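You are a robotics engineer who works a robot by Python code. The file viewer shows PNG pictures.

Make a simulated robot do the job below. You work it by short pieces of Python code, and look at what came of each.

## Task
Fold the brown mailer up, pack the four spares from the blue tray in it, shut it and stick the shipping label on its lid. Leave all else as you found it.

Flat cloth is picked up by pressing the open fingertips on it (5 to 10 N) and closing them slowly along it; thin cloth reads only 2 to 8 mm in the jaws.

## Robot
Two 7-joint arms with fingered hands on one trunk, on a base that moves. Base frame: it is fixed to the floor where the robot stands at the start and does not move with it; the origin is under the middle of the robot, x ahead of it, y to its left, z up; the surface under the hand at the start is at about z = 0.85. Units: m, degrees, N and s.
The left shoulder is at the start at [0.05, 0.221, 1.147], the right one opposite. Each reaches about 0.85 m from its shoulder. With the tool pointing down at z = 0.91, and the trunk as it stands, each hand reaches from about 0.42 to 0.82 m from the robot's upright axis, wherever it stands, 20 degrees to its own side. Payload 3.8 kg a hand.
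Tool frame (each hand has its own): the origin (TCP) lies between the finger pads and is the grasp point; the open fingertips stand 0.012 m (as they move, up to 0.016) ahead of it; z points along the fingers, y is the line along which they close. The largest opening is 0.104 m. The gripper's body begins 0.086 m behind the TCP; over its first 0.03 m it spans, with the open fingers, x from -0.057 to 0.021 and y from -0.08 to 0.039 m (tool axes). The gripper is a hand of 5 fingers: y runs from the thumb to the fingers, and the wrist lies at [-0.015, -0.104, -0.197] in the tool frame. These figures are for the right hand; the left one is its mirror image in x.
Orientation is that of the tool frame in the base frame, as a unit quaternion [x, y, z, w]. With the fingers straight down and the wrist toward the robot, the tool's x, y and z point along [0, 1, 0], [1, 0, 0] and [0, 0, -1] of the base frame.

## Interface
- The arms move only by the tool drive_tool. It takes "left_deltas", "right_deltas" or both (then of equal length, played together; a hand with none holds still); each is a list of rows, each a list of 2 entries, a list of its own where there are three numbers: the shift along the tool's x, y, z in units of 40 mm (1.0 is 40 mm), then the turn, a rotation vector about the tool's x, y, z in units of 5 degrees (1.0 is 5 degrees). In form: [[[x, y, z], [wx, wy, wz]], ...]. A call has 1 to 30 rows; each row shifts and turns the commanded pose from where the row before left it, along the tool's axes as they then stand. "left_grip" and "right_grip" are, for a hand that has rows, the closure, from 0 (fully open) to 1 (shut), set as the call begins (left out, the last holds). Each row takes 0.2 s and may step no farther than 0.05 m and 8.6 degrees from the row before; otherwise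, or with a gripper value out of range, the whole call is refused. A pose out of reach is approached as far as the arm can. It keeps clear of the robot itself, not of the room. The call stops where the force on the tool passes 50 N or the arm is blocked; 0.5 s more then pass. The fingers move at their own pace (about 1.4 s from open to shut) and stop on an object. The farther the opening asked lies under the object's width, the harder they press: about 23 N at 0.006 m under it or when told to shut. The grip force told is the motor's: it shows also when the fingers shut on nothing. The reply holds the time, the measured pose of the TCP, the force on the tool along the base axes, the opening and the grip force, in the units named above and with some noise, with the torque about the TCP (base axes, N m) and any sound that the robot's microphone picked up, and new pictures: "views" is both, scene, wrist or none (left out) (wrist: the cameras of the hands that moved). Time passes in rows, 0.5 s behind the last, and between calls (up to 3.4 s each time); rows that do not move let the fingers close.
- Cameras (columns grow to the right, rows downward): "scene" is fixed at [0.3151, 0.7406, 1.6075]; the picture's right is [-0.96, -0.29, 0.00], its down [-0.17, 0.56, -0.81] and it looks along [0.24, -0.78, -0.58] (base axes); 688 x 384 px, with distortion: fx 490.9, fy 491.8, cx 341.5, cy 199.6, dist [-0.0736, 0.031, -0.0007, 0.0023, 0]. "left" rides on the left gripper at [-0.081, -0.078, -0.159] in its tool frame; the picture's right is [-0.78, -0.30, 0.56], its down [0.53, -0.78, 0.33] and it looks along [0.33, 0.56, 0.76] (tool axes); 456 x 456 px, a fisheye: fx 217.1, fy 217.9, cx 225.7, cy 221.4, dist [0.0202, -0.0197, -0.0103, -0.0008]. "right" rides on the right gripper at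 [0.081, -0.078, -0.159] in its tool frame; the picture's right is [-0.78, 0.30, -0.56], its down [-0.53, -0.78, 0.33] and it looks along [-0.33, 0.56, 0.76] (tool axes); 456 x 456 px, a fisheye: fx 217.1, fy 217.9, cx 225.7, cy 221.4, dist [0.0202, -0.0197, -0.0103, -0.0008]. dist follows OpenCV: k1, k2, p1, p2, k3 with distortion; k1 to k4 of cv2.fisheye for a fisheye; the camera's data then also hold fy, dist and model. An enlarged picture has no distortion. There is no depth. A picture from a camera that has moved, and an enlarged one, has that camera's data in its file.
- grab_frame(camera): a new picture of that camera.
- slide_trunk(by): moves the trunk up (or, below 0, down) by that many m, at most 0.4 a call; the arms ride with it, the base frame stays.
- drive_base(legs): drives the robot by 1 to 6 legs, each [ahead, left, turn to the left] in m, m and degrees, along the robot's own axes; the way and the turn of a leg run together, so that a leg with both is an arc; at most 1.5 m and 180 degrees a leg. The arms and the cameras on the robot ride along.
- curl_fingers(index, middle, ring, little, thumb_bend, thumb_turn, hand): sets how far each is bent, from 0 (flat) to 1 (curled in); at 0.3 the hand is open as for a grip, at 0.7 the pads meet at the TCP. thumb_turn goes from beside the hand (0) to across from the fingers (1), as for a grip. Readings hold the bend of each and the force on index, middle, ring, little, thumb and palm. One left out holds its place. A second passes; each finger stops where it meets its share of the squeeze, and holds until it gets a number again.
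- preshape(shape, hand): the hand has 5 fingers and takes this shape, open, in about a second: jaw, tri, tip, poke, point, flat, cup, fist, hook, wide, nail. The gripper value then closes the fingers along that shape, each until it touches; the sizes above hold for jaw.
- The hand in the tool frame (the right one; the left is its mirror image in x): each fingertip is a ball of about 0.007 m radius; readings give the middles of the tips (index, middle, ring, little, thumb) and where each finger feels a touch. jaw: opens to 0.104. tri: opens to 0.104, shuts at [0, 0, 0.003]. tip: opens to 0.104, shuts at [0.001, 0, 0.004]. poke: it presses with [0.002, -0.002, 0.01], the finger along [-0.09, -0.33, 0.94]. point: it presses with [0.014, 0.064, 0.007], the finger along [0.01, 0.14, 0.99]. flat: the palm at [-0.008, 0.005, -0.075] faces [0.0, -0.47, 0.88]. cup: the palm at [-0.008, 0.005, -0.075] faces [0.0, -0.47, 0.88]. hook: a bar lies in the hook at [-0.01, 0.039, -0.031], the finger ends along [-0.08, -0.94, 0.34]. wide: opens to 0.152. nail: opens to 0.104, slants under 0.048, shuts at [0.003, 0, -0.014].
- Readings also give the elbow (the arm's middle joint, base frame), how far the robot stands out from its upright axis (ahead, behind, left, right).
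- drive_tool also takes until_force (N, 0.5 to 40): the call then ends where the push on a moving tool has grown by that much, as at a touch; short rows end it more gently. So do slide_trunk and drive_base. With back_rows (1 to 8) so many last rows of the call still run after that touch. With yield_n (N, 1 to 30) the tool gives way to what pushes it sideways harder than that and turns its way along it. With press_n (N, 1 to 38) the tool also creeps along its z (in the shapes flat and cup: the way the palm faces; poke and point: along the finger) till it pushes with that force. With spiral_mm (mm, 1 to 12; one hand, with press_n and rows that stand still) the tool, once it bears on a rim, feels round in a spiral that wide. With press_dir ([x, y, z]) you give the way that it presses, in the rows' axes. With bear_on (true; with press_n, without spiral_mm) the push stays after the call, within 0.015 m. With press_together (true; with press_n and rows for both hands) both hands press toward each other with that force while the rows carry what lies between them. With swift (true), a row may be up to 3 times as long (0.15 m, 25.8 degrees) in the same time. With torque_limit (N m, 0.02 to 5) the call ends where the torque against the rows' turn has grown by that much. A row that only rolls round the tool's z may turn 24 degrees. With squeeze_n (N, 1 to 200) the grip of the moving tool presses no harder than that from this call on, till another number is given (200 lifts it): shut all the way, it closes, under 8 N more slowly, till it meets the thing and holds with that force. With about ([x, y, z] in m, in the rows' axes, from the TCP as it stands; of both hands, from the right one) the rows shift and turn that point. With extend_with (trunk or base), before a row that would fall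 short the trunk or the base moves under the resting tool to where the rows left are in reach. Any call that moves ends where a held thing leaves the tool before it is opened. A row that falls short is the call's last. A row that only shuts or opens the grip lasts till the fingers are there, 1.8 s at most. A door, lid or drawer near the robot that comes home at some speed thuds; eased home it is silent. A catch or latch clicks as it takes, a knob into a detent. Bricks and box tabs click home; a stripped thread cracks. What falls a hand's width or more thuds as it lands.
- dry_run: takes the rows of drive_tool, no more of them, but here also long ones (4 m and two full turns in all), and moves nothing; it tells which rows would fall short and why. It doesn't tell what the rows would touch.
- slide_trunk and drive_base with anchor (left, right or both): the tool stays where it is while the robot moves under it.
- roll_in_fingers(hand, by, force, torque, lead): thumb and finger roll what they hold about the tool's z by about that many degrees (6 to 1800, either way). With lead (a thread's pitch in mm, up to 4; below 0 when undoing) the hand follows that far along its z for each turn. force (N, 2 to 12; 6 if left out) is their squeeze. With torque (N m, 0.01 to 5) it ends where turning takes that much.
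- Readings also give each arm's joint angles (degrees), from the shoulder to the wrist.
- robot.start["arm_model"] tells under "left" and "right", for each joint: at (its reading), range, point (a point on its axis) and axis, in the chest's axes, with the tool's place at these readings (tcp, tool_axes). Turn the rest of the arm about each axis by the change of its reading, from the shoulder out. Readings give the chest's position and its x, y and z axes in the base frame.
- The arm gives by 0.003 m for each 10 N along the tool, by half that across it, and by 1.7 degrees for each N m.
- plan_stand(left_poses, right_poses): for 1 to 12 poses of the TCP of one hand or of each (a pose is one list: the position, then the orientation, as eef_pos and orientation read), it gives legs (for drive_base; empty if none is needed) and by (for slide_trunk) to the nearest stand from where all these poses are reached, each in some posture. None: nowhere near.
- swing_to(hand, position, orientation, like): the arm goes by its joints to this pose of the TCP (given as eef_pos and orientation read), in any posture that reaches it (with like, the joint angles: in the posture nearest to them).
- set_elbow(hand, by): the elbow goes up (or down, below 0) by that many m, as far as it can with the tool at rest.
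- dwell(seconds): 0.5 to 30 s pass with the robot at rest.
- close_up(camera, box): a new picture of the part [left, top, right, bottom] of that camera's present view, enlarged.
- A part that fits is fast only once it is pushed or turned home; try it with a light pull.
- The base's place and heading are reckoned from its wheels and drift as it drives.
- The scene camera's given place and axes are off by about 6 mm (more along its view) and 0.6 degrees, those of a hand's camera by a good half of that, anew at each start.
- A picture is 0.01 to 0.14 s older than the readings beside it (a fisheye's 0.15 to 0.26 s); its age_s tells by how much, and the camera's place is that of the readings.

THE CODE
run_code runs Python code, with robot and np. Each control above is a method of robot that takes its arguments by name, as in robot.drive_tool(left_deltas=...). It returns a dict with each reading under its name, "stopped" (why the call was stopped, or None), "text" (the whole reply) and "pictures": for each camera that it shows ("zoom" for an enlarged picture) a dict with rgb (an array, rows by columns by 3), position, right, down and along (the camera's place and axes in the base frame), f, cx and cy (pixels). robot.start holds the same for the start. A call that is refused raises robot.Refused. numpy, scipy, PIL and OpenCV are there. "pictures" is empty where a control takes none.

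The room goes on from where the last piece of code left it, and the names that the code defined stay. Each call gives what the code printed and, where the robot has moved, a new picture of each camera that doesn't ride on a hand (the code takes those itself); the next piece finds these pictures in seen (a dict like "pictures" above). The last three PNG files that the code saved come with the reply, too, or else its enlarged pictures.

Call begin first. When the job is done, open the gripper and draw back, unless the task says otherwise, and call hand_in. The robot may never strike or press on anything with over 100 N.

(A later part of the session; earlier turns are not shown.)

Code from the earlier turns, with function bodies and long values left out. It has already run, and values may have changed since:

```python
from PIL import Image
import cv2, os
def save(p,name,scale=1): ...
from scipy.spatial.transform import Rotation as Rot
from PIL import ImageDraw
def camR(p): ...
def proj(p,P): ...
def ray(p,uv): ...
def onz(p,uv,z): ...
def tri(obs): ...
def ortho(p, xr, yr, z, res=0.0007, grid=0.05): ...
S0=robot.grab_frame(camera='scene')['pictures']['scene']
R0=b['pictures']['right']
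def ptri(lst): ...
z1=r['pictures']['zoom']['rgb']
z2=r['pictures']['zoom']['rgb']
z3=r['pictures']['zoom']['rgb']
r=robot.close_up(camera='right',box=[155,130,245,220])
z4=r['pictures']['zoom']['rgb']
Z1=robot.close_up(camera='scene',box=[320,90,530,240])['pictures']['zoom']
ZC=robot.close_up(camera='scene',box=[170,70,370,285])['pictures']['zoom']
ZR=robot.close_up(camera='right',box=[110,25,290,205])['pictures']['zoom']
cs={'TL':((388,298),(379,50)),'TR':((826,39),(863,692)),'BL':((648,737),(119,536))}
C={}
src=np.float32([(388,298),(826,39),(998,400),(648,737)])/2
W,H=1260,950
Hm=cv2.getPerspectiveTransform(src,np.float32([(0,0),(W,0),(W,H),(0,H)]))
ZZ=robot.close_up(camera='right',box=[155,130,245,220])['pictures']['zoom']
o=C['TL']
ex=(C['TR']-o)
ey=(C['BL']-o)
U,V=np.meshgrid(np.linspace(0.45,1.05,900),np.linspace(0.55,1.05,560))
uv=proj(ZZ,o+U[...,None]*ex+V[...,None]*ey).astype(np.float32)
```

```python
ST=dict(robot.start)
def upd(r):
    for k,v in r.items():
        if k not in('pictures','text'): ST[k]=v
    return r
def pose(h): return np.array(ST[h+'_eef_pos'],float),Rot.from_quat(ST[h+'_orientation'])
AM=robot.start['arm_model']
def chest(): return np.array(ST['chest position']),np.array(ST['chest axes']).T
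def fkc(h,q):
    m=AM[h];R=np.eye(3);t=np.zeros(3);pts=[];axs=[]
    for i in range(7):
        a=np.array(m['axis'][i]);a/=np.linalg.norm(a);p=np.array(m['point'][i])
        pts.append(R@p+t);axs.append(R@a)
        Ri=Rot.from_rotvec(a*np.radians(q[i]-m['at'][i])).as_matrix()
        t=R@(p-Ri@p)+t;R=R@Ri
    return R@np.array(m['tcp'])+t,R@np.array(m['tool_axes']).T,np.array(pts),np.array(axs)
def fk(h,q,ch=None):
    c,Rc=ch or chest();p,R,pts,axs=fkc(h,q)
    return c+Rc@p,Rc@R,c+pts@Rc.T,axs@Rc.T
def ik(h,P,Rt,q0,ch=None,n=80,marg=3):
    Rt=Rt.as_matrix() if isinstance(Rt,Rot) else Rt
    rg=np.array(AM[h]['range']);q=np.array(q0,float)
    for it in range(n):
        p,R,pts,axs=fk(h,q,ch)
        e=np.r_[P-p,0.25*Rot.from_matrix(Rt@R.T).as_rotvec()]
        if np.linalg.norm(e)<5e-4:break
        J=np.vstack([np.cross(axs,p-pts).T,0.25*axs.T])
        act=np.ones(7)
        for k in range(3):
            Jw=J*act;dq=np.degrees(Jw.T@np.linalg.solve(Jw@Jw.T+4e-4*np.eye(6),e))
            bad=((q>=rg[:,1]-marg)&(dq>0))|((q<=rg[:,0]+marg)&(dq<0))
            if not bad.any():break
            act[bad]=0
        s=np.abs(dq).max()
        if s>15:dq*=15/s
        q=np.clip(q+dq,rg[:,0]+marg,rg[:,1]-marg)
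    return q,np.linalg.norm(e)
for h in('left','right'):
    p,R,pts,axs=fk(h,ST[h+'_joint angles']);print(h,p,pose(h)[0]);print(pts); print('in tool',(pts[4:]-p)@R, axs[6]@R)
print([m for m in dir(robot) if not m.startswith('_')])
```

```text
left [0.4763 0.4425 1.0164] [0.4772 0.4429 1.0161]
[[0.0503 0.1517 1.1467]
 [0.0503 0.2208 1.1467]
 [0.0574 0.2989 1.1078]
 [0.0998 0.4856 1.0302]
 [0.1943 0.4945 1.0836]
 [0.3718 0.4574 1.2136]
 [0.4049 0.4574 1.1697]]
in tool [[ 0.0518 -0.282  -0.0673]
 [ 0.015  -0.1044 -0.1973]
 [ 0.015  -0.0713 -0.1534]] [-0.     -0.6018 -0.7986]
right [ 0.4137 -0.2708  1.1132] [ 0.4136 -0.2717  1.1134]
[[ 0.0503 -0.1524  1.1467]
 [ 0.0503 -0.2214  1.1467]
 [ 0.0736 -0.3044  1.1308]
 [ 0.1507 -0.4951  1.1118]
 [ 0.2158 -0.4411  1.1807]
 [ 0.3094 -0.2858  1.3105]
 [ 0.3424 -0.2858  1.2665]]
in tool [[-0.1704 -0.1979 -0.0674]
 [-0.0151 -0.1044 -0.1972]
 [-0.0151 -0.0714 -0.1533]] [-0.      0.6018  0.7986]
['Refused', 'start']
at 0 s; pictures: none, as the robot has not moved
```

```python
RD=Rot.from_matrix(np.array([[0,1,0],[1,0,0],[0,0,-1.]]).T)
def ori(yaw=0,pitch=0,roll=0,spin=0):
    # pitch>0: fingers point forward; roll>0 (about forward axis): fingers point to the left
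    return Rot.from_euler('z',yaw,degrees=True)*Rot.from_euler('x',roll,degrees=True)*Rot.from_euler('y',-pitch,degrees=True)*RD*Rot.from_euler('z',spin,degrees=True)
def interp(p0,R0,p1,R1,n):
    rv=(R0.inv()*R1).as_rotvec()
    return [(p0+(p1-p0)*k/n,R0*Rot.from_rotvec(rv*k/n)) for k in range(1,n+1)]
def nsteps(p0,R0,p1,R1,step,ang):
    return max(1,int(np.ceil(np.linalg.norm(p1-p0)/step-1e-6)),int(np.ceil(np.degrees((R0.inv()*R1).magnitude())/ang-1e-6)))
def torows(p,R,path):
    rows=[]
    for p1,R1 in path:
        rows.append([(R.inv().apply(p1-p)/0.04).tolist(),(np.degrees((R.inv()*R1).as_rotvec())/5).tolist()]);p,R=p1,R1
    return rows
def dense(h,wps,step=0.03,ang=7):
    p,R=pose(h);path=[]
    for p1,R1 in wps:
        p1=p if p1 is None else np.array(p1,float);R1=R if R1 is None else R1
        path+=interp(p,R,p1,R1,nsteps(p,R,p1,R1,step,ang));p,R=p1,R1
    return path
def brief(r,hs):
    s='t=%.0f'%r.get('time_s',0)
    for h in hs:
        s+=' | %s p=%s F=%s w=%s ff=%s'%(h[0].upper(),r.get(h+'_eef_pos'),r.get(h+'_force'),r.get(h+'_grip_width'),r.get(h+'_finger forces'))
    if r.get('stopped'): s+=' STOP: %s'%r['stopped']
    known=('time_s','left_','right_','trunk travel','robot x','stands out','chest ')
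    ex=[l for l in r['text'].split('\n') if l.strip() and not l.startswith(known)]
    if ex: s+=' || '+' / '.join(ex)
    print(s)
ZROW=[[0,0,0],[0,0,0]]
def play(paths,grips={},quiet=False,hold=0,**kw):
    n=max(len(v) for v in paths.values());rows={}
    for h,pa in paths.items():
        rows[h]=torows(*pose(h),pa)+[ZROW]*(n-len(pa)+hold)
    n+=hold
    for i in range(0,n,30):
        a={h+'_deltas':rows[h][i:i+30] for h in rows}
        for h,g in grips.items():
            if g is not None:a[h+'_grip']=g
        r=upd(robot.drive_tool(**a,**kw))
        if r['stopped']:break
    if not quiet or r['stopped']:brief(r,list(paths))
    return r
def mv(h,p=None,R=None,step=0.03,ang=7,grip=None,**kw):
    r=play({h:dense(h,[(p,R)],step,ang)},{h:grip},**kw)
    if p is not None and not r['stopped']:
        e=np.linalg.norm(pose(h)[0]-p);ea=0 if R is None else np.degrees((pose(h)[1].inv()*R).magnitude())
        if e>0.004 or ea>2.5:print('  !! off by %.4f m %.1f deg'%(e,ea),ST[h+'_joint angles'])
    return r
def mvs(h,wps,step=0.03,ang=7,grip=None,**kw): return play({h:dense(h,wps,step,ang)},{h:grip},**kw)
def rel(h,d,**kw): return mv(h,pose(h)[0]+np.array(d),**kw)
def dry(h,wps,step=0.1,ang=20):
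    r=robot.dry_run(**{h+'_deltas':torows(*pose(h),dense(h,wps,step,ang))[:30]});print(r['text']);return r
def grab(c): return robot.grab_frame(camera=c)['pictures'][c]
def zoom(c,box): return robot.close_up(camera=c,box=[int(round(v)) for v in box])['pictures']['zoom']
def sheet(ims,name,cols=2,scale=1):
    ims=[i['rgb'] if isinstance(i,dict) else np.array(i) for i in ims]
    h=max(i.shape[0] for i in ims);w=max(i.shape[1] for i in ims);rows=-(-len(ims)//cols)
    o=np.zeros((rows*h,cols*w,3),np.uint8)
    for k,i in enumerate(ims):o[k//cols*h:k//cols*h+i.shape[0],k%cols*w:k%cols*w+i.shape[1]]=i
    im=Image.fromarray(o)
    if scale!=1:im=im.resize((int(im.width*scale),int(im.height*scale)),Image.LANCZOS)
    im.save(name)
dry('right',[([0.25,-0.55,1.2],ori(-80,10))])
dry('right',[([0.2,-0.62,1.15],ori(-100,20))])
```

```text
every row is in reach
right fingertips at the last pose, as now bent (base frame): [[0.266, -0.605, 1.208], [0.25, -0.609, 1.207], [0.233, -0.611, 1.211], [0.217, -0.608, 1.229], [0.24, -0.492, 1.188]]
every row is in reach
right fingertips at the last pose, as now bent (base frame): [[0.196, -0.675, 1.168], [0.18, -0.673, 1.167], [0.163, -0.669, 1.171], [0.15, -0.658, 1.188], [0.21, -0.565, 1.128]]
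at 0 s; pictures: scene
```

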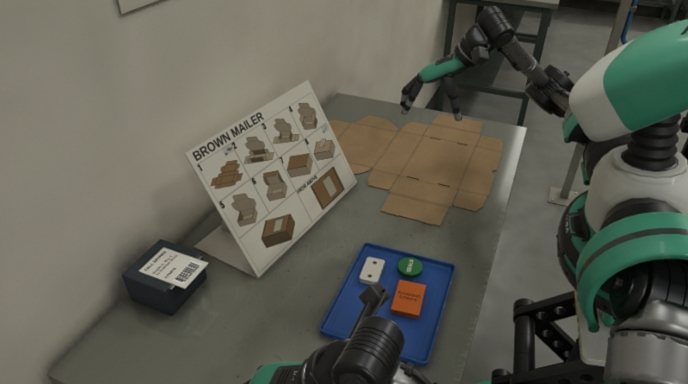

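```python
print(onz(S0,(565,197),0),onz(S0,(520,110),0))
mv('right',[0.2,-0.6,1.15],ori(-100,10))
A=grab('right')
dry('right',[([0.05,-0.6,1.12],ori(-160,10))])
save(A,'a.png',2)
ortho(A,(-1.0,0.8),(-1.6,0.2),0,0.002,0.2).save('b.png')
print(ST['right_joint angles'])
```

```text
[-0.2393 -1.8104  0.    ] [ 0.0211 -2.9354  0.    ]
t=4 | R p=[0.201, -0.6011, 1.1499] F=[0.2, -0.4, -0.1] w=0.1038 ff=[0.0, 0.1, 0.1, 0.1, 0.1, 0.0] || right joints allow a turn about the tool's z of: [270.0, -70.0]
right hand would fall short: row 3 (row 3: joint 2, 6 at its end (1 is at the shoulder); short by 0.042 m and 16.0 degrees; another posture of the arm reaches the last pose; with extend_with the robot looks for a place from which the rows are in reach)
right fingertips at the last pose, as now bent (base frame): [[-0.003, -0.623, 1.127], [-0.01, -0.607, 1.127], [-0.015, -0.591, 1.131], [-0.015, -0.575, 1.149], [0.103, -0.578, 1.108]]
[64.6, 140.1, -41.1, 125.1, -102.1, 98.7, -88.3]
at 4 s; pictures: scene, a.png, b.png
```

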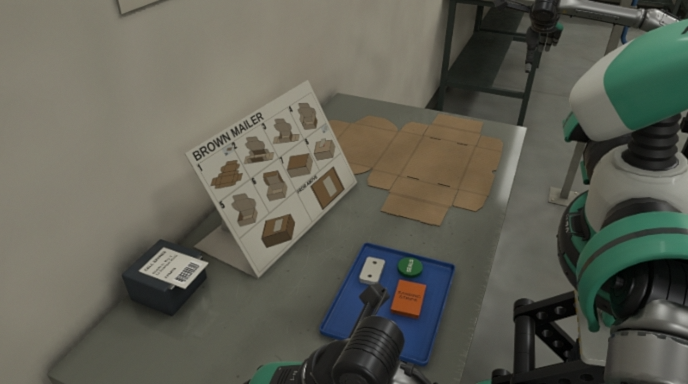

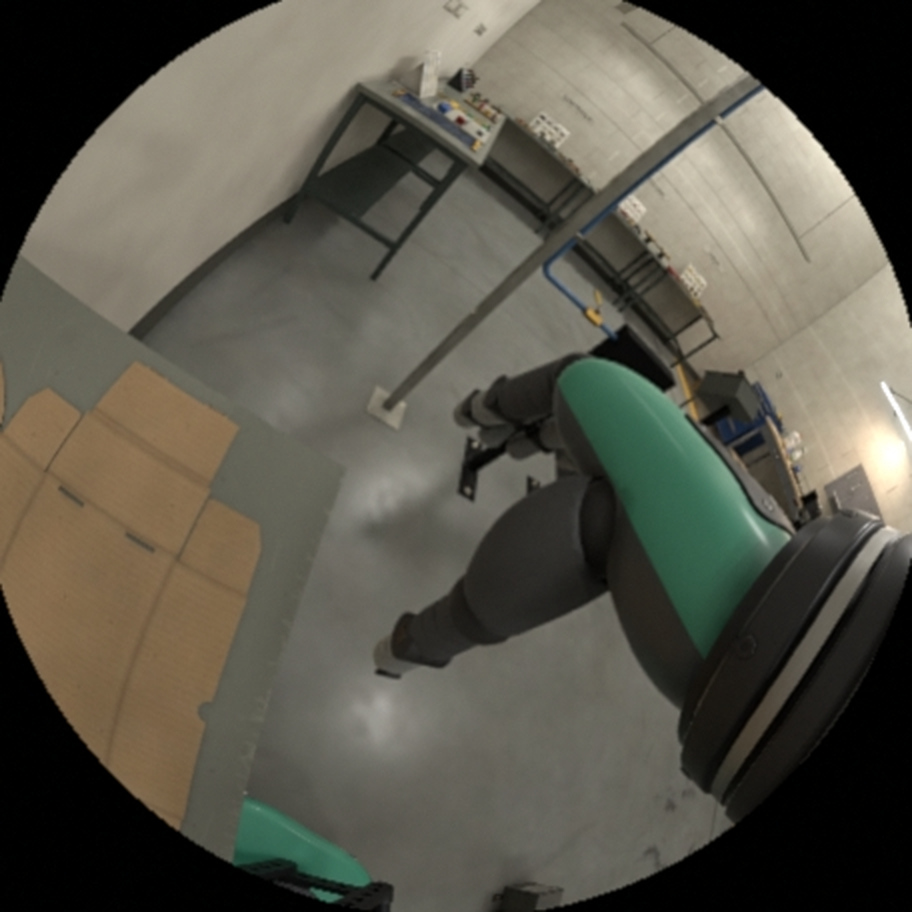

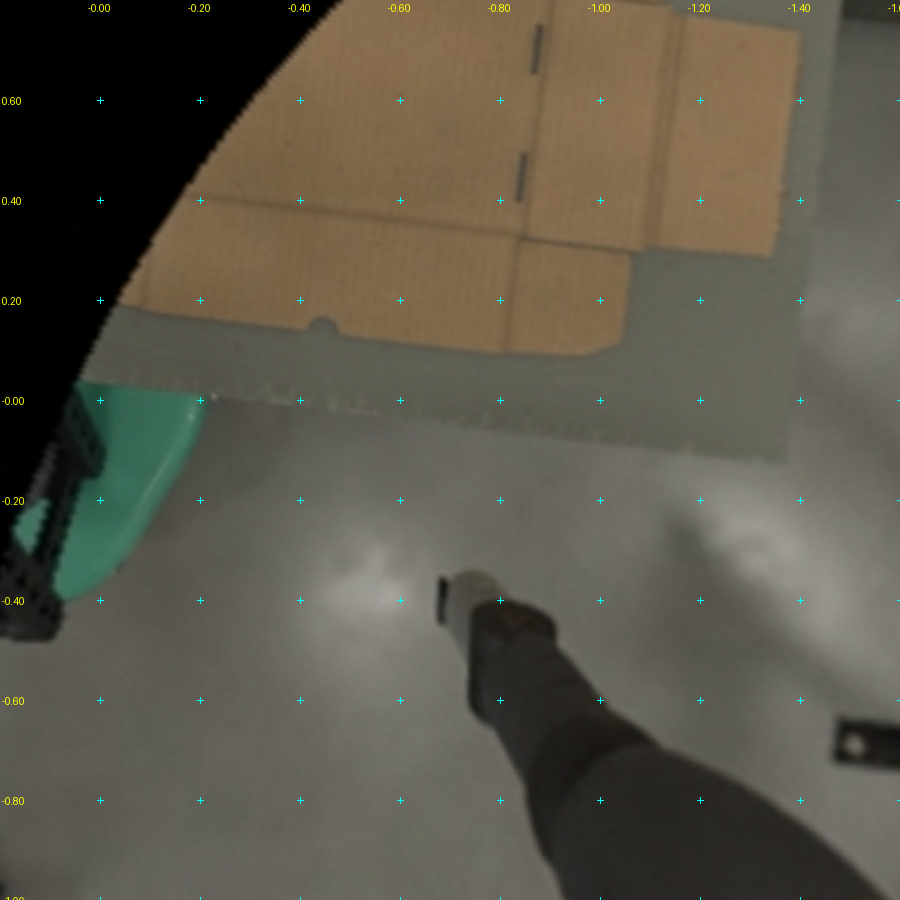

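```python
A1=A
mv('right',[0.42,-0.27,1.12],ori(0))
mv('left',[0.44,0.27,1.12],ori(0))
r=upd(robot.drive_base(legs=[[-0.17,0,0],[0,-0.45,0],[0,0,-5.3]]));print(r['text'])
L1=grab('left');R1=grab('right');sheet([L1,R1],'a.png',2,2)
```

```text
t=7 | R p=[0.4206, -0.2667, 1.1227] F=[-0.3, 0.1, -0.7] w=0.1038 ff=[0.0, 0.0, 0.0, 0.1, 0.0, 0.0] || right joints allow a turn about the tool's z of: [120.0, -30.0]
  !! off by 0.0043 m 0.3 deg [14.2, 111.8, 20.8, 128.8, -82.0, 69.2, -133.1]
t=9 | L p=[0.4416, 0.2671, 1.1194] F=[-0.3, -0.2, 0.7] w=0.1035 ff=[0.0, 0.0, 0.0, 0.0, 0.1, 0.0] || left joints allow a turn about the tool's z of: [160.0, -140.0]
time_s: 14.0
left_eef_pos: [0.297, -0.2352, 1.1187]
left_orientation: [0.739, 0.674, -0.001, 0.002]
left_force: [0.2, -1.0, -0.1]
left_wrist_torque: [-0.03, 0.03, 0.0]
left_grip_width: 0.1038
left_grip_force: 0.1
left_shape: jaw
left_bend: [0.3, 0.3, 0.3, 0.3, 0.3, 0.97]
left_finger forces: [0.0, 0.0, 0.1, 0.0, 0.1, 0.0]
left_fingertips: [[-0.0056, 0.0581, 0.0024], [0.0118, 0.059, 0.0038], [0.0286, 0.06, 0.0005], [0.0426, 0.0572, -0.0194], [-0.0005, -0.0595, 0.0022]]
left_joint angles: [68.6, 64.7, -22.8, 125.4, 72.3, -105.3, 43.1]
left_elbow: [0.0575, -0.0024, 1.1034]
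right_eef_pos: [0.2293, -0.7665, 1.1221]
right_orientation: [0.739, 0.674, 0.001, -0.001]
right_force: [0.2, 0.4, 0.1]
right_wrist_torque: [-0.02, 0.05, 0.0]
right_grip_width: 0.1038
right_grip_force: 0.1
right_shape: jaw
right_bend: [0.3, 0.3, 0.3, 0.3, 0.3, 0.97]
right_finger forces: [0.0, 0.0, 0.0, 0.0, 0.0, 0.1]
right_fingertips: [[0.0058, 0.0581, 0.0023], [-0.0106, 0.0588, 0.0046], [-0.0278, 0.0588, 0.0003], [-0.0432, 0.0566, -0.0189], [0.0003, -0.0588, 0.0022]]
right_joint angles: [14.9, 111.6, 20.8, 128.7, -81.8, 69.6, -133.3]
right_elbow: [-0.1472, -0.9562, 1.2673]
trunk travel left (down, up): [-0.224, 0.232]
robot x, y, heading: [-0.1662, -0.46, -5.2]
stands out: [0.517, 0.33, 0.56, 0.566]
chest position: [-0.1557, -0.4623, 1.1519]
chest axes: [[0.9857, -0.0911, -0.1417], [0.0919, 0.9958, -0.001], [0.1412, -0.012, 0.9899]]
at 14 s; pictures: scene, a.png
```

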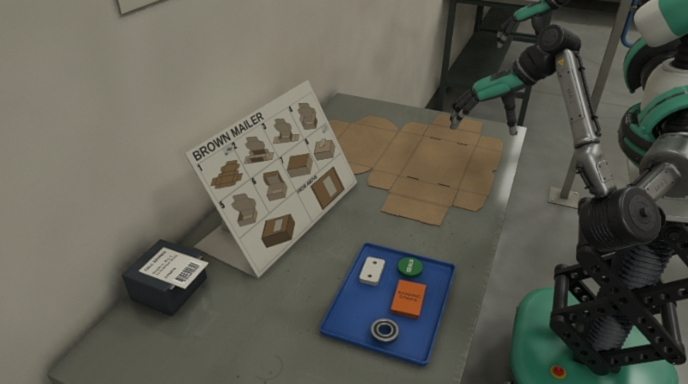

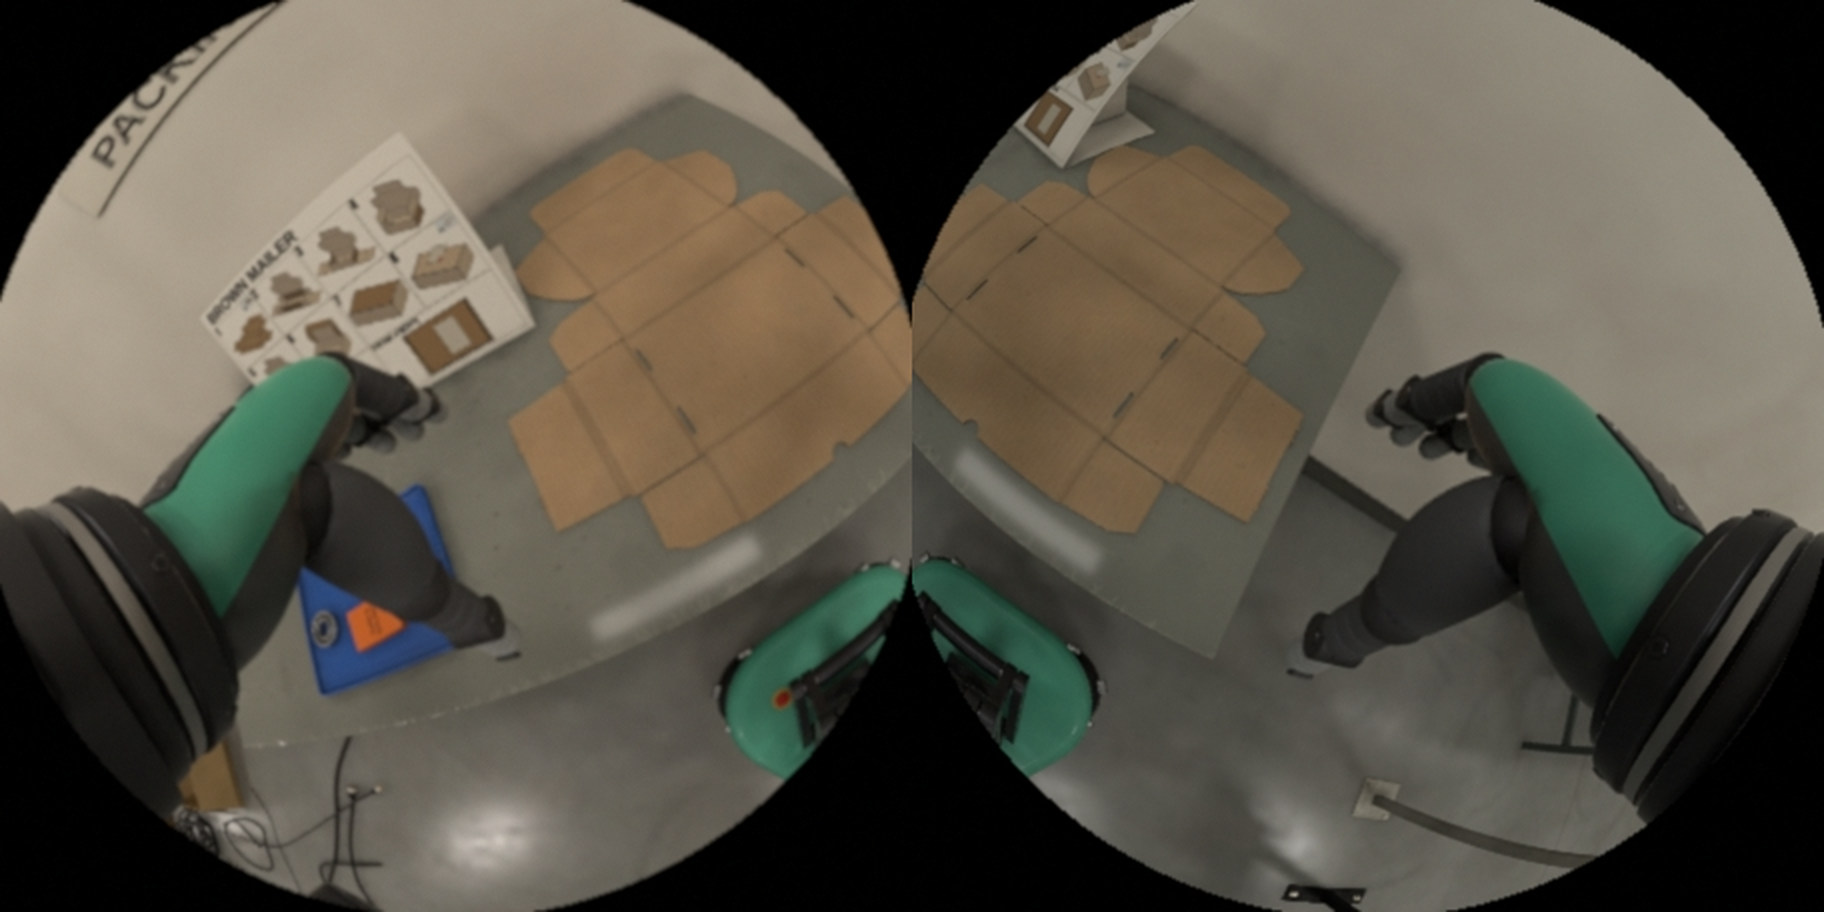

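```python
def szoom(P,w=0.3,p=None):
    p=p or S0;uv=proj(p,np.array(P,float));d=np.linalg.norm(np.array(P)-p['position']);hw=w/2/d*p['f']
    return zoom('scene',[max(0,uv[0]-hw),max(0,uv[1]-hw*0.555),min(688,uv[0]+hw),min(384,uv[1]+hw*0.555)])
mv('left',[0.40,-0.16,1.05],ori(-5,0,28))
print(ST['left_joint angles'])
ims=[];SH={}
def snap(name):
    p,R=pose('left');z=szoom(p+R.apply([0,-0.02,-0.05]),0.36);ims.append(z);SH[name]=(z,p,R,ST['left_fingertips'],ST['left_bend']);print(name,ST['left_fingertips'],ST['left_bend'],ST['left_grip_width'])
snap('jaw')
upd(robot.preshape(shape='nail',hand='left'));snap('nail')
play({'left':[]},{'left':0.6},hold=5,quiet=True);snap('nail.6')
play({'left':[]},{'left':0.85},hold=5,quiet=True);snap('nail.85')
upd(robot.preshape(shape='poke',hand='left'));snap('poke')
upd(robot.preshape(shape='point',hand='left'));snap('point')
sheet(ims,'a.png',2,1.3)
```

```text
t=15 | L p=[0.3991, -0.1584, 1.0502] F=[0.8, 0.0, 0.7] w=0.1038 ff=[0.0, 0.0, 0.0, 0.1, 0.0, 0.0] || left joints allow a turn about the tool's z of: [150.0, -40.0]
[71.6, 61.1, -44.2, 112.6, 41.6, -99.7, 22.2]
jaw [[-0.0056, 0.0581, 0.0024], [0.0118, 0.059, 0.0038], [0.0286, 0.06, 0.0005], [0.0426, 0.0572, -0.0194], [-0.0005, -0.0595, 0.0022]] [0.3, 0.3, 0.3, 0.3, 0.3, 0.97] 0.1038
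nail [[0.0, 0.0581, 0.0035], [0.0091, -0.0033, -0.0459], [0.0251, -0.0073, -0.0526], [0.0362, -0.0091, -0.0567], [-0.0005, -0.0595, 0.0022]] [0.31, 0.92, 0.93, 0.93, 0.3, 0.97] 0.1033
nail.6 [[-0.001, 0.0286, -0.0138], [0.0093, -0.0046, -0.0475], [0.0252, -0.0071, -0.0552], [0.0368, -0.0079, -0.061], [-0.0014, -0.0283, -0.0154]] [0.64, 0.93, 0.95, 0.96, 0.41, 1.0] 0.0418
nail.85 [[-0.0031, 0.0151, -0.0137], [0.0093, -0.0046, -0.0475], [0.0252, -0.0071, -0.0552], [0.0369, -0.0081, -0.0621], [-0.0027, -0.0164, -0.0146]] [0.73, 0.93, 0.95, 0.96, 0.5, 1.0] 0.0163
poke [[-0.003, -0.0032, 0.002], [0.0083, -0.004, -0.0451], [0.0254, -0.0083, -0.049], [0.0385, -0.0093, -0.0583], [-0.0148, 0.0029, -0.0361]] [0.72, 0.92, 0.92, 0.93, 1.0, 0.87] 0.0
point [[-0.0145, 0.0638, -0.0006], [0.0104, -0.007, -0.0554], [0.0251, -0.0104, -0.0575], [0.0379, -0.0104, -0.0618], [-0.0179, 0.0333, -0.0282]] [0.28, 0.98, 0.96, 0.96, 1.0, 0.63] 0.0
at 24 s; pictures: scene, a.png
```

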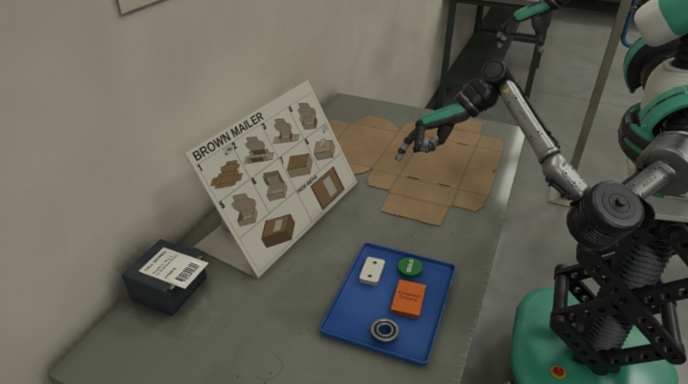

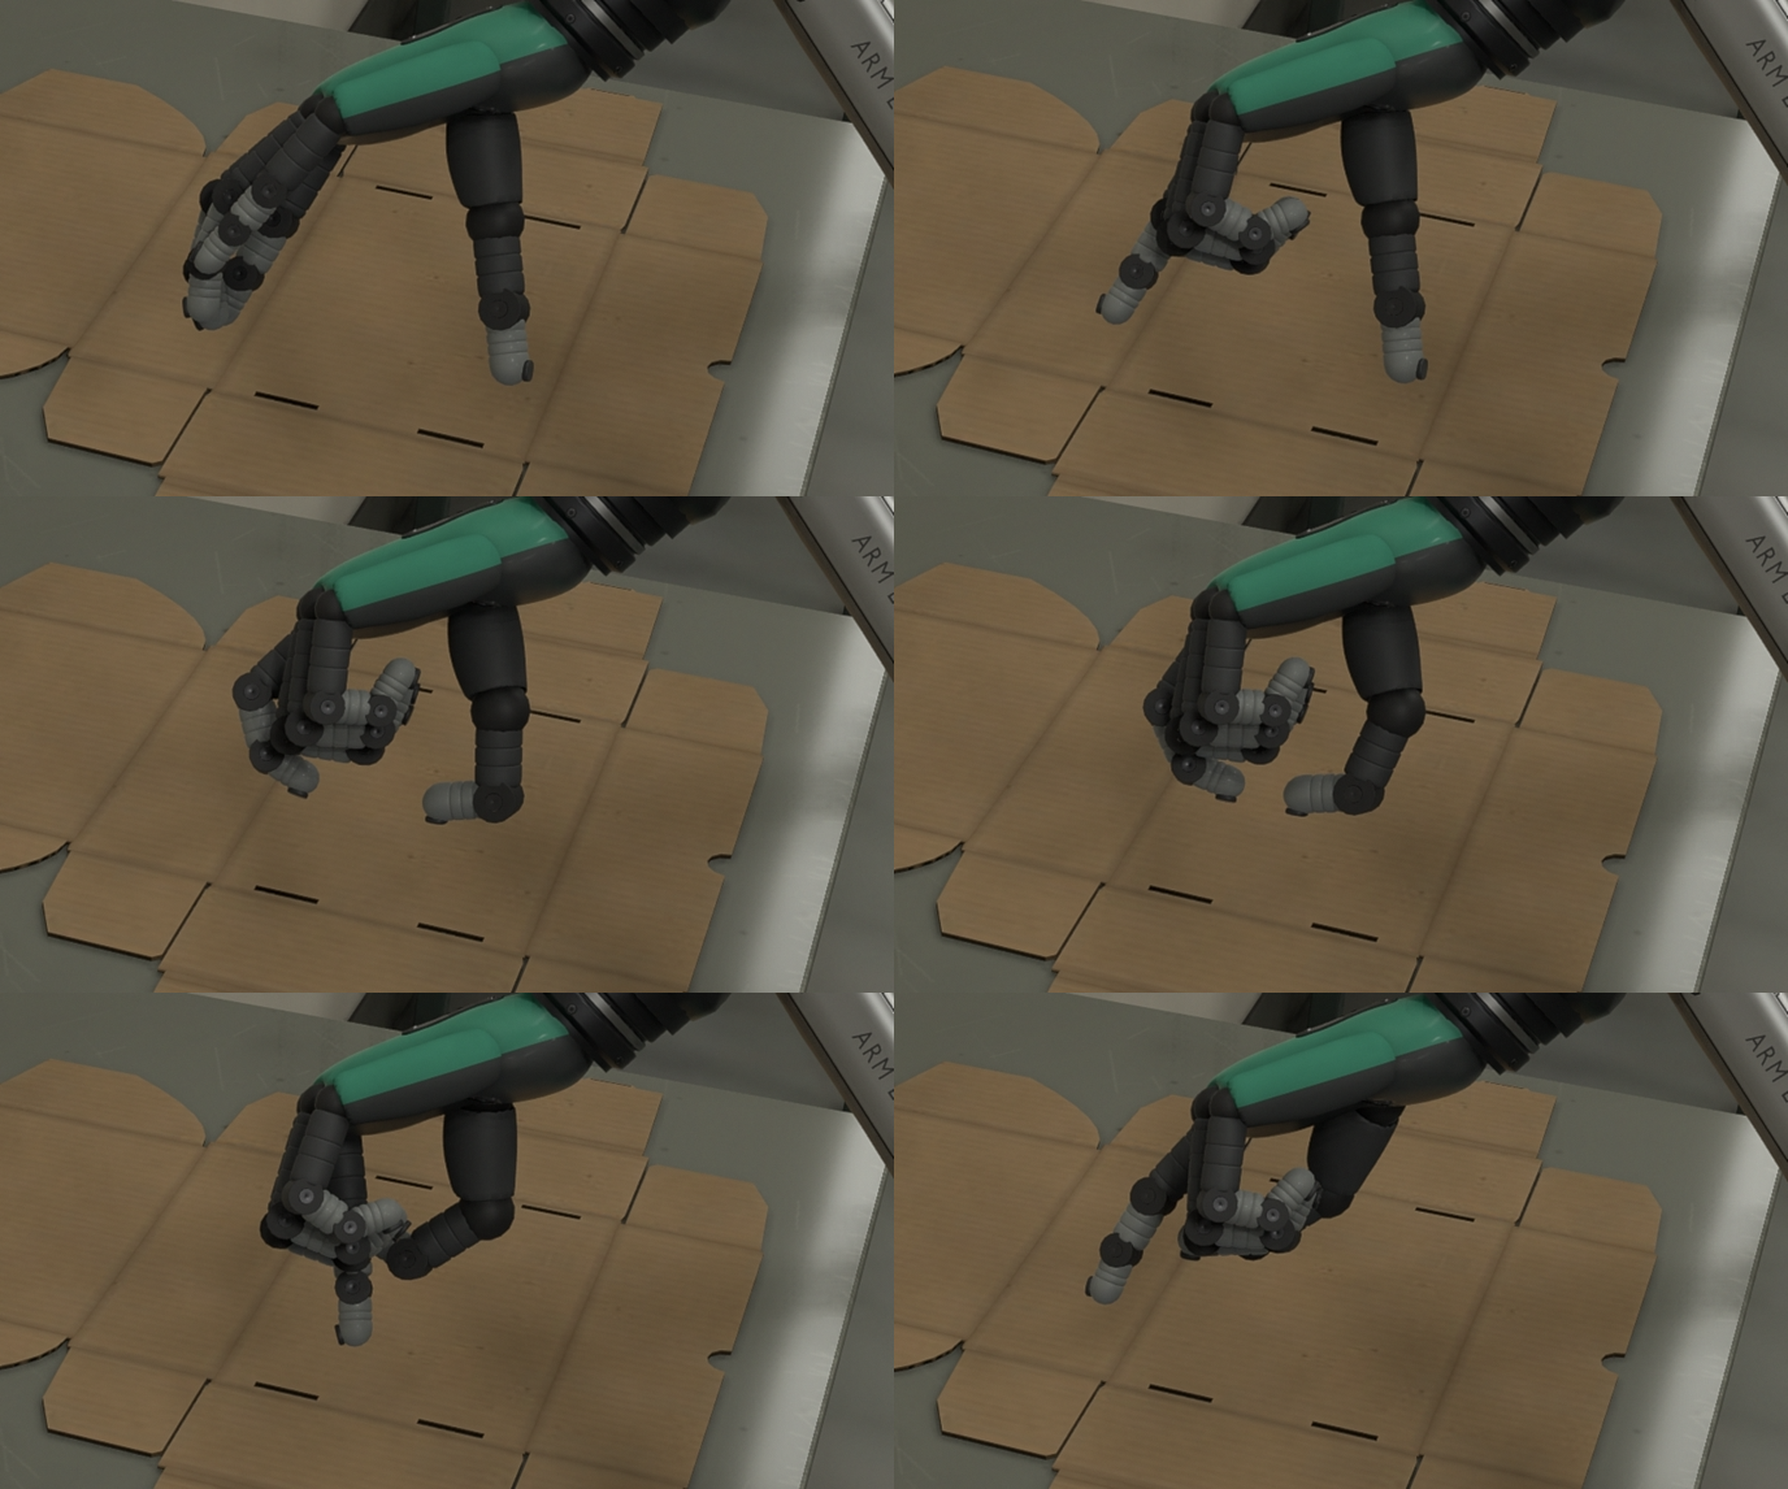

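```python
YAW=-5.3
def tip(h,i=0):
    p,R=pose(h);return p+R.apply(ST[h+'_fingertips'][i])
upd(robot.preshape(shape='poke',hand='left'))
mv('left',[0.38,-0.15,0.92],ori(YAW-20))
r=mv('left',[0.38,-0.15,0.85],step=0.002,until_force=2)
r=upd(robot.dwell(seconds=0.6));print(tip('left'),ST['left_force'],ST['left_finger forces'],[ (k,v) for k,v in r.items() if 'touch' in k])
print(r['text'])
CAL=[]
CAL.append(('left',szoom(tip('left'),0.2),tip('left')))
save(CAL[-1][1],'a.png',1.5);print(proj(CAL[-1][1],tip('left'))*1.5)
rel('left',[0,0,0.04])
```

```text
t=27 | L p=[0.3786, -0.149, 0.9209] F=[-0.3, -0.2, -0.5] w=0.0 ff=[0.0, 0.0, 0.0, 0.0, 0.1, 0.0] || left joints allow a turn about the tool's z of: [160.0, -170.0]
t=34 | L p=[0.3821, -0.154, 0.8609] F=[0.6, 0.3, 0.4] w=0.0 ff=[1.0, 0.1, 0.0, 0.1, 0.0, 0.1] STOP: stopped in row 3 (left hand): the force on the tool changed by as much as was asked; the commanded pose now lies on the row's line, as far along as the tool got || left joints allow a turn about the tool's z of: [160.0, -170.0] / stopped in row 3 (left hand): the force on the tool changed by as much as was asked; the commanded pose now lies on the row's line, as far along as the tool got
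[ 0.3813 -0.1552  0.858 ] [0.3, 0.3, 1.2] [1.1, 0.1, 0.0, 0.0, 0.1, 0.0] [('left_touch', [[-0.0052, 0.0037, 0.0117], None, None, None, None])]
time_s: 35.0
left_eef_pos: [0.3821, -0.154, 0.8609]
left_orientation: [0.846, 0.533, -0.002, -0.002]
left_force: [0.3, 0.3, 1.2]
left_mean force: [0.24, 0.06, 1.53]
left_wrist_torque: [0.0, 0.01, 0.0]
left_grip_width: 0.0
left_grip_force: 0.0
left_shape: poke
left_bend: [0.71, 0.93, 0.95, 0.96, 1.0, 1.0]
left_finger forces: [1.1, 0.1, 0.0, 0.0, 0.1, 0.0]
left_fingertips: [[-0.0014, -0.0002, 0.0029], [0.0091, -0.0047, -0.0471], [0.0249, -0.007, -0.0557], [0.0367, -0.0087, -0.0623], [-0.0062, -0.0032, -0.0413]]
left_touch: [[-0.0052, 0.0037, 0.0117], -, -, -, -]
left_joint angles: [42.9, 78.4, -43.0, 104.0, 77.9, -48.2, 1.9]
left_elbow: [-0.0057, 0.0272, 1.0939]
right_eef_pos: [0.2283, -0.7678, 1.1229]
right_orientation: [0.738, 0.675, 0.003, -0.001]
right_force: [-0.7, -0.1, -0.5]
right_mean force: [0.06, 0.06, -0.06]
right_wrist_torque: [0.0, 0.02, 0.0]
right_grip_width: 0.1038
right_grip_force: 0.0
right_shape: jaw
right_bend: [0.3, 0.3, 0.3, 0.3, 0.3, 0.97]
right_finger forces: [0.1, 0.1, 0.0, 0.0, 0.0, 0.0]
right_fingertips: [[0.0058, 0.0581, 0.0023], [-0.0106, 0.0588, 0.0046], [-0.0278, 0.0588, 0.0003], [-0.0432, 0.0566, -0.0189], [0.0003, -0.0588, 0.0022]]
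right_joint angles: [14.9, 111.6, 20.9, 128.7, -81.7, 69.7, -133.3]
right_elbow: [-0.1466, -0.957, 1.2645]
trunk travel left (down, up): [-0.224, 0.232]
robot x, y, heading: [-0.1662, -0.4601, -5.1]
stands out: [0.567, 0.33, 0.571, 0.567]
chest position: [-0.1552, -0.4645, 1.1507]
chest axes: [[0.9857, -0.0905, -0.1422], [0.0914, 0.9958, 0.0], [0.1417, -0.013, 0.9898]]
[517.1916 287.29  ]
t=36 | L p=[0.3836, -0.1529, 0.9008] F=[-0.3, -0.8, -0.2] w=0.0 ff=[0.1, 0.0, 0.1, 0.0, 0.1, 0.0] || left joints allow a turn about the tool's z of: [160.0, -170.0]
at 36 s; pictures: scene, a.png
```

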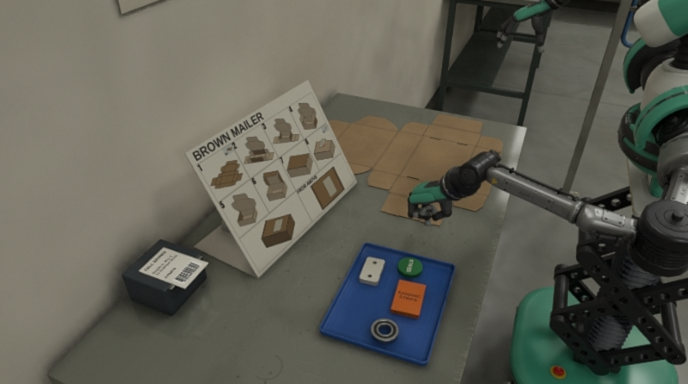

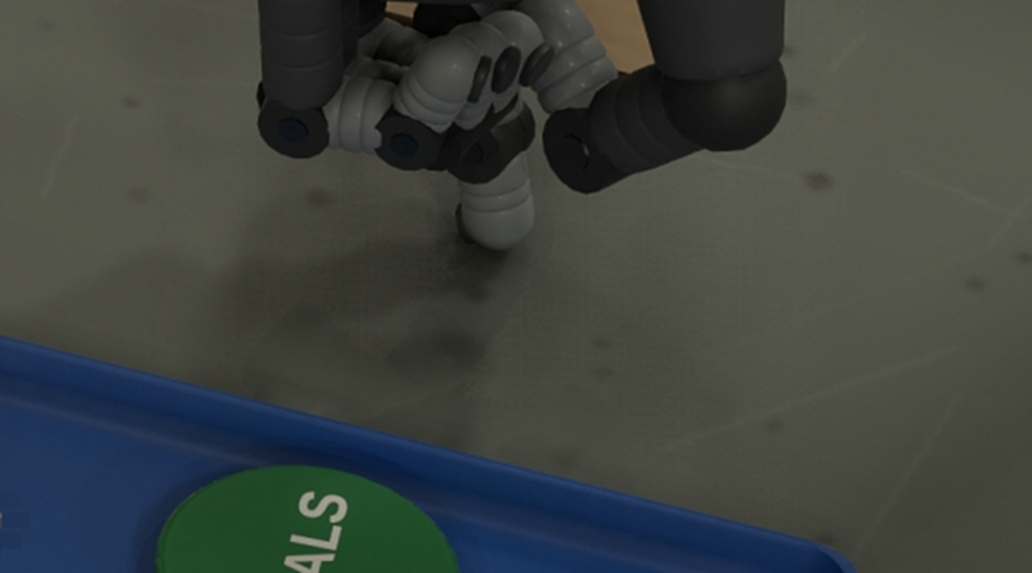

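```python
def brief(r,hs):
    s='t=%.0f'%r.get('time_s',0)
    for h in hs:
        s+=' | %s p=%s F=%s w=%s ff=%s'%(h[0].upper(),r.get(h+'_eef_pos'),r.get(h+'_force'),r.get(h+'_grip_width'),r.get(h+'_finger forces'))
        if r.get(h+'_touch'): s+=' touch=%s'%[(i,t) for i,t in enumerate(r[h+'_touch']) if t]
    known=('time_s','left_','right_','trunk travel','robot x','stands out','chest ','left joints allow','right joints allow')
    ex=[l for l in r['text'].split('\n') if l.strip() and not l.startswith(known)]
    if ex: s+=' || '+' / '.join(ex)
    print(s)
VW=[]
def view(h):
    upd(robot.dwell(seconds=0.6));p=grab(h);VW.append((h,p,)+pose(h));return p
upd(robot.preshape(shape='poke',hand='right'))
for P,o in [([0.33,-0.25,1.08],ori(-10)),([0.42,-0.33,0.98],ori(-5)),([0.45,-0.30,1.0],ori(-55)),([0.40,-0.42,1.0],ori(10,-10)),([0.36,-0.36,0.95],ori(-25,15))]:
    mv('left',P,o,quiet=True);view('left');CAL.append(('left',szoom(tip('left'),0.2),tip('left')))
mv('left',[0.35,-0.12,1.05],ori(-10),quiet=True)
for P,o in [([0.30,-0.72,1.08],ori(0)),([0.40,-0.67,0.98],ori(-5)),([0.42,-0.70,1.0],ori(45)),([0.40,-0.58,1.0],ori(-20,-10)),([0.34,-0.64,0.95],ori(15,15)),([0.55,-0.65,1.02],ori(30,0))]:
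    mv('right',P,o,quiet=True);view('right');CAL.append(('right',szoom(tip('right'),0.2),tip('right')))
mv('right',[0.30,-0.80,1.1],ori(0))
sheet([ortho(v[1],(0.2,0.85),(-0.85,-0.15),0.853,0.0015,0) for v in VW],'a.png',4)
ims=[]
for h,z,t in CAL:
    im=Image.fromarray(z['rgb']);u,v=proj(z,t);d=ImageDraw.Draw(im);d.ellipse([u-3,v-3,u+3,v+3],outline='red');ims.append(im.crop((194,41,494,341)))
sheet(ims,'b.png',4,1.5)
```

```text
!! off by 0.0160 m 15.9 deg [-65.9, 128.3, 76.5, 93.2, -85.1, 51.6, -172.4]
  !! off by 0.0211 m 9.1 deg [-64.9, 146.6, 79.4, 92.9, -102.6, 75.5, -112.1]
  !! off by 0.0582 m 5.8 deg [-65.9, 144.9, 73.6, 73.6, -80.8, 46.0, -172.7]
t=70 | R p=[0.3005, -0.7993, 1.1016] F=[0.4, 0.0, -0.1] w=0.0001 ff=[0.0, 0.0, 0.0, 0.1, 0.1, 0.0]
at 70 s; pictures: scene, a.png, b.png
```

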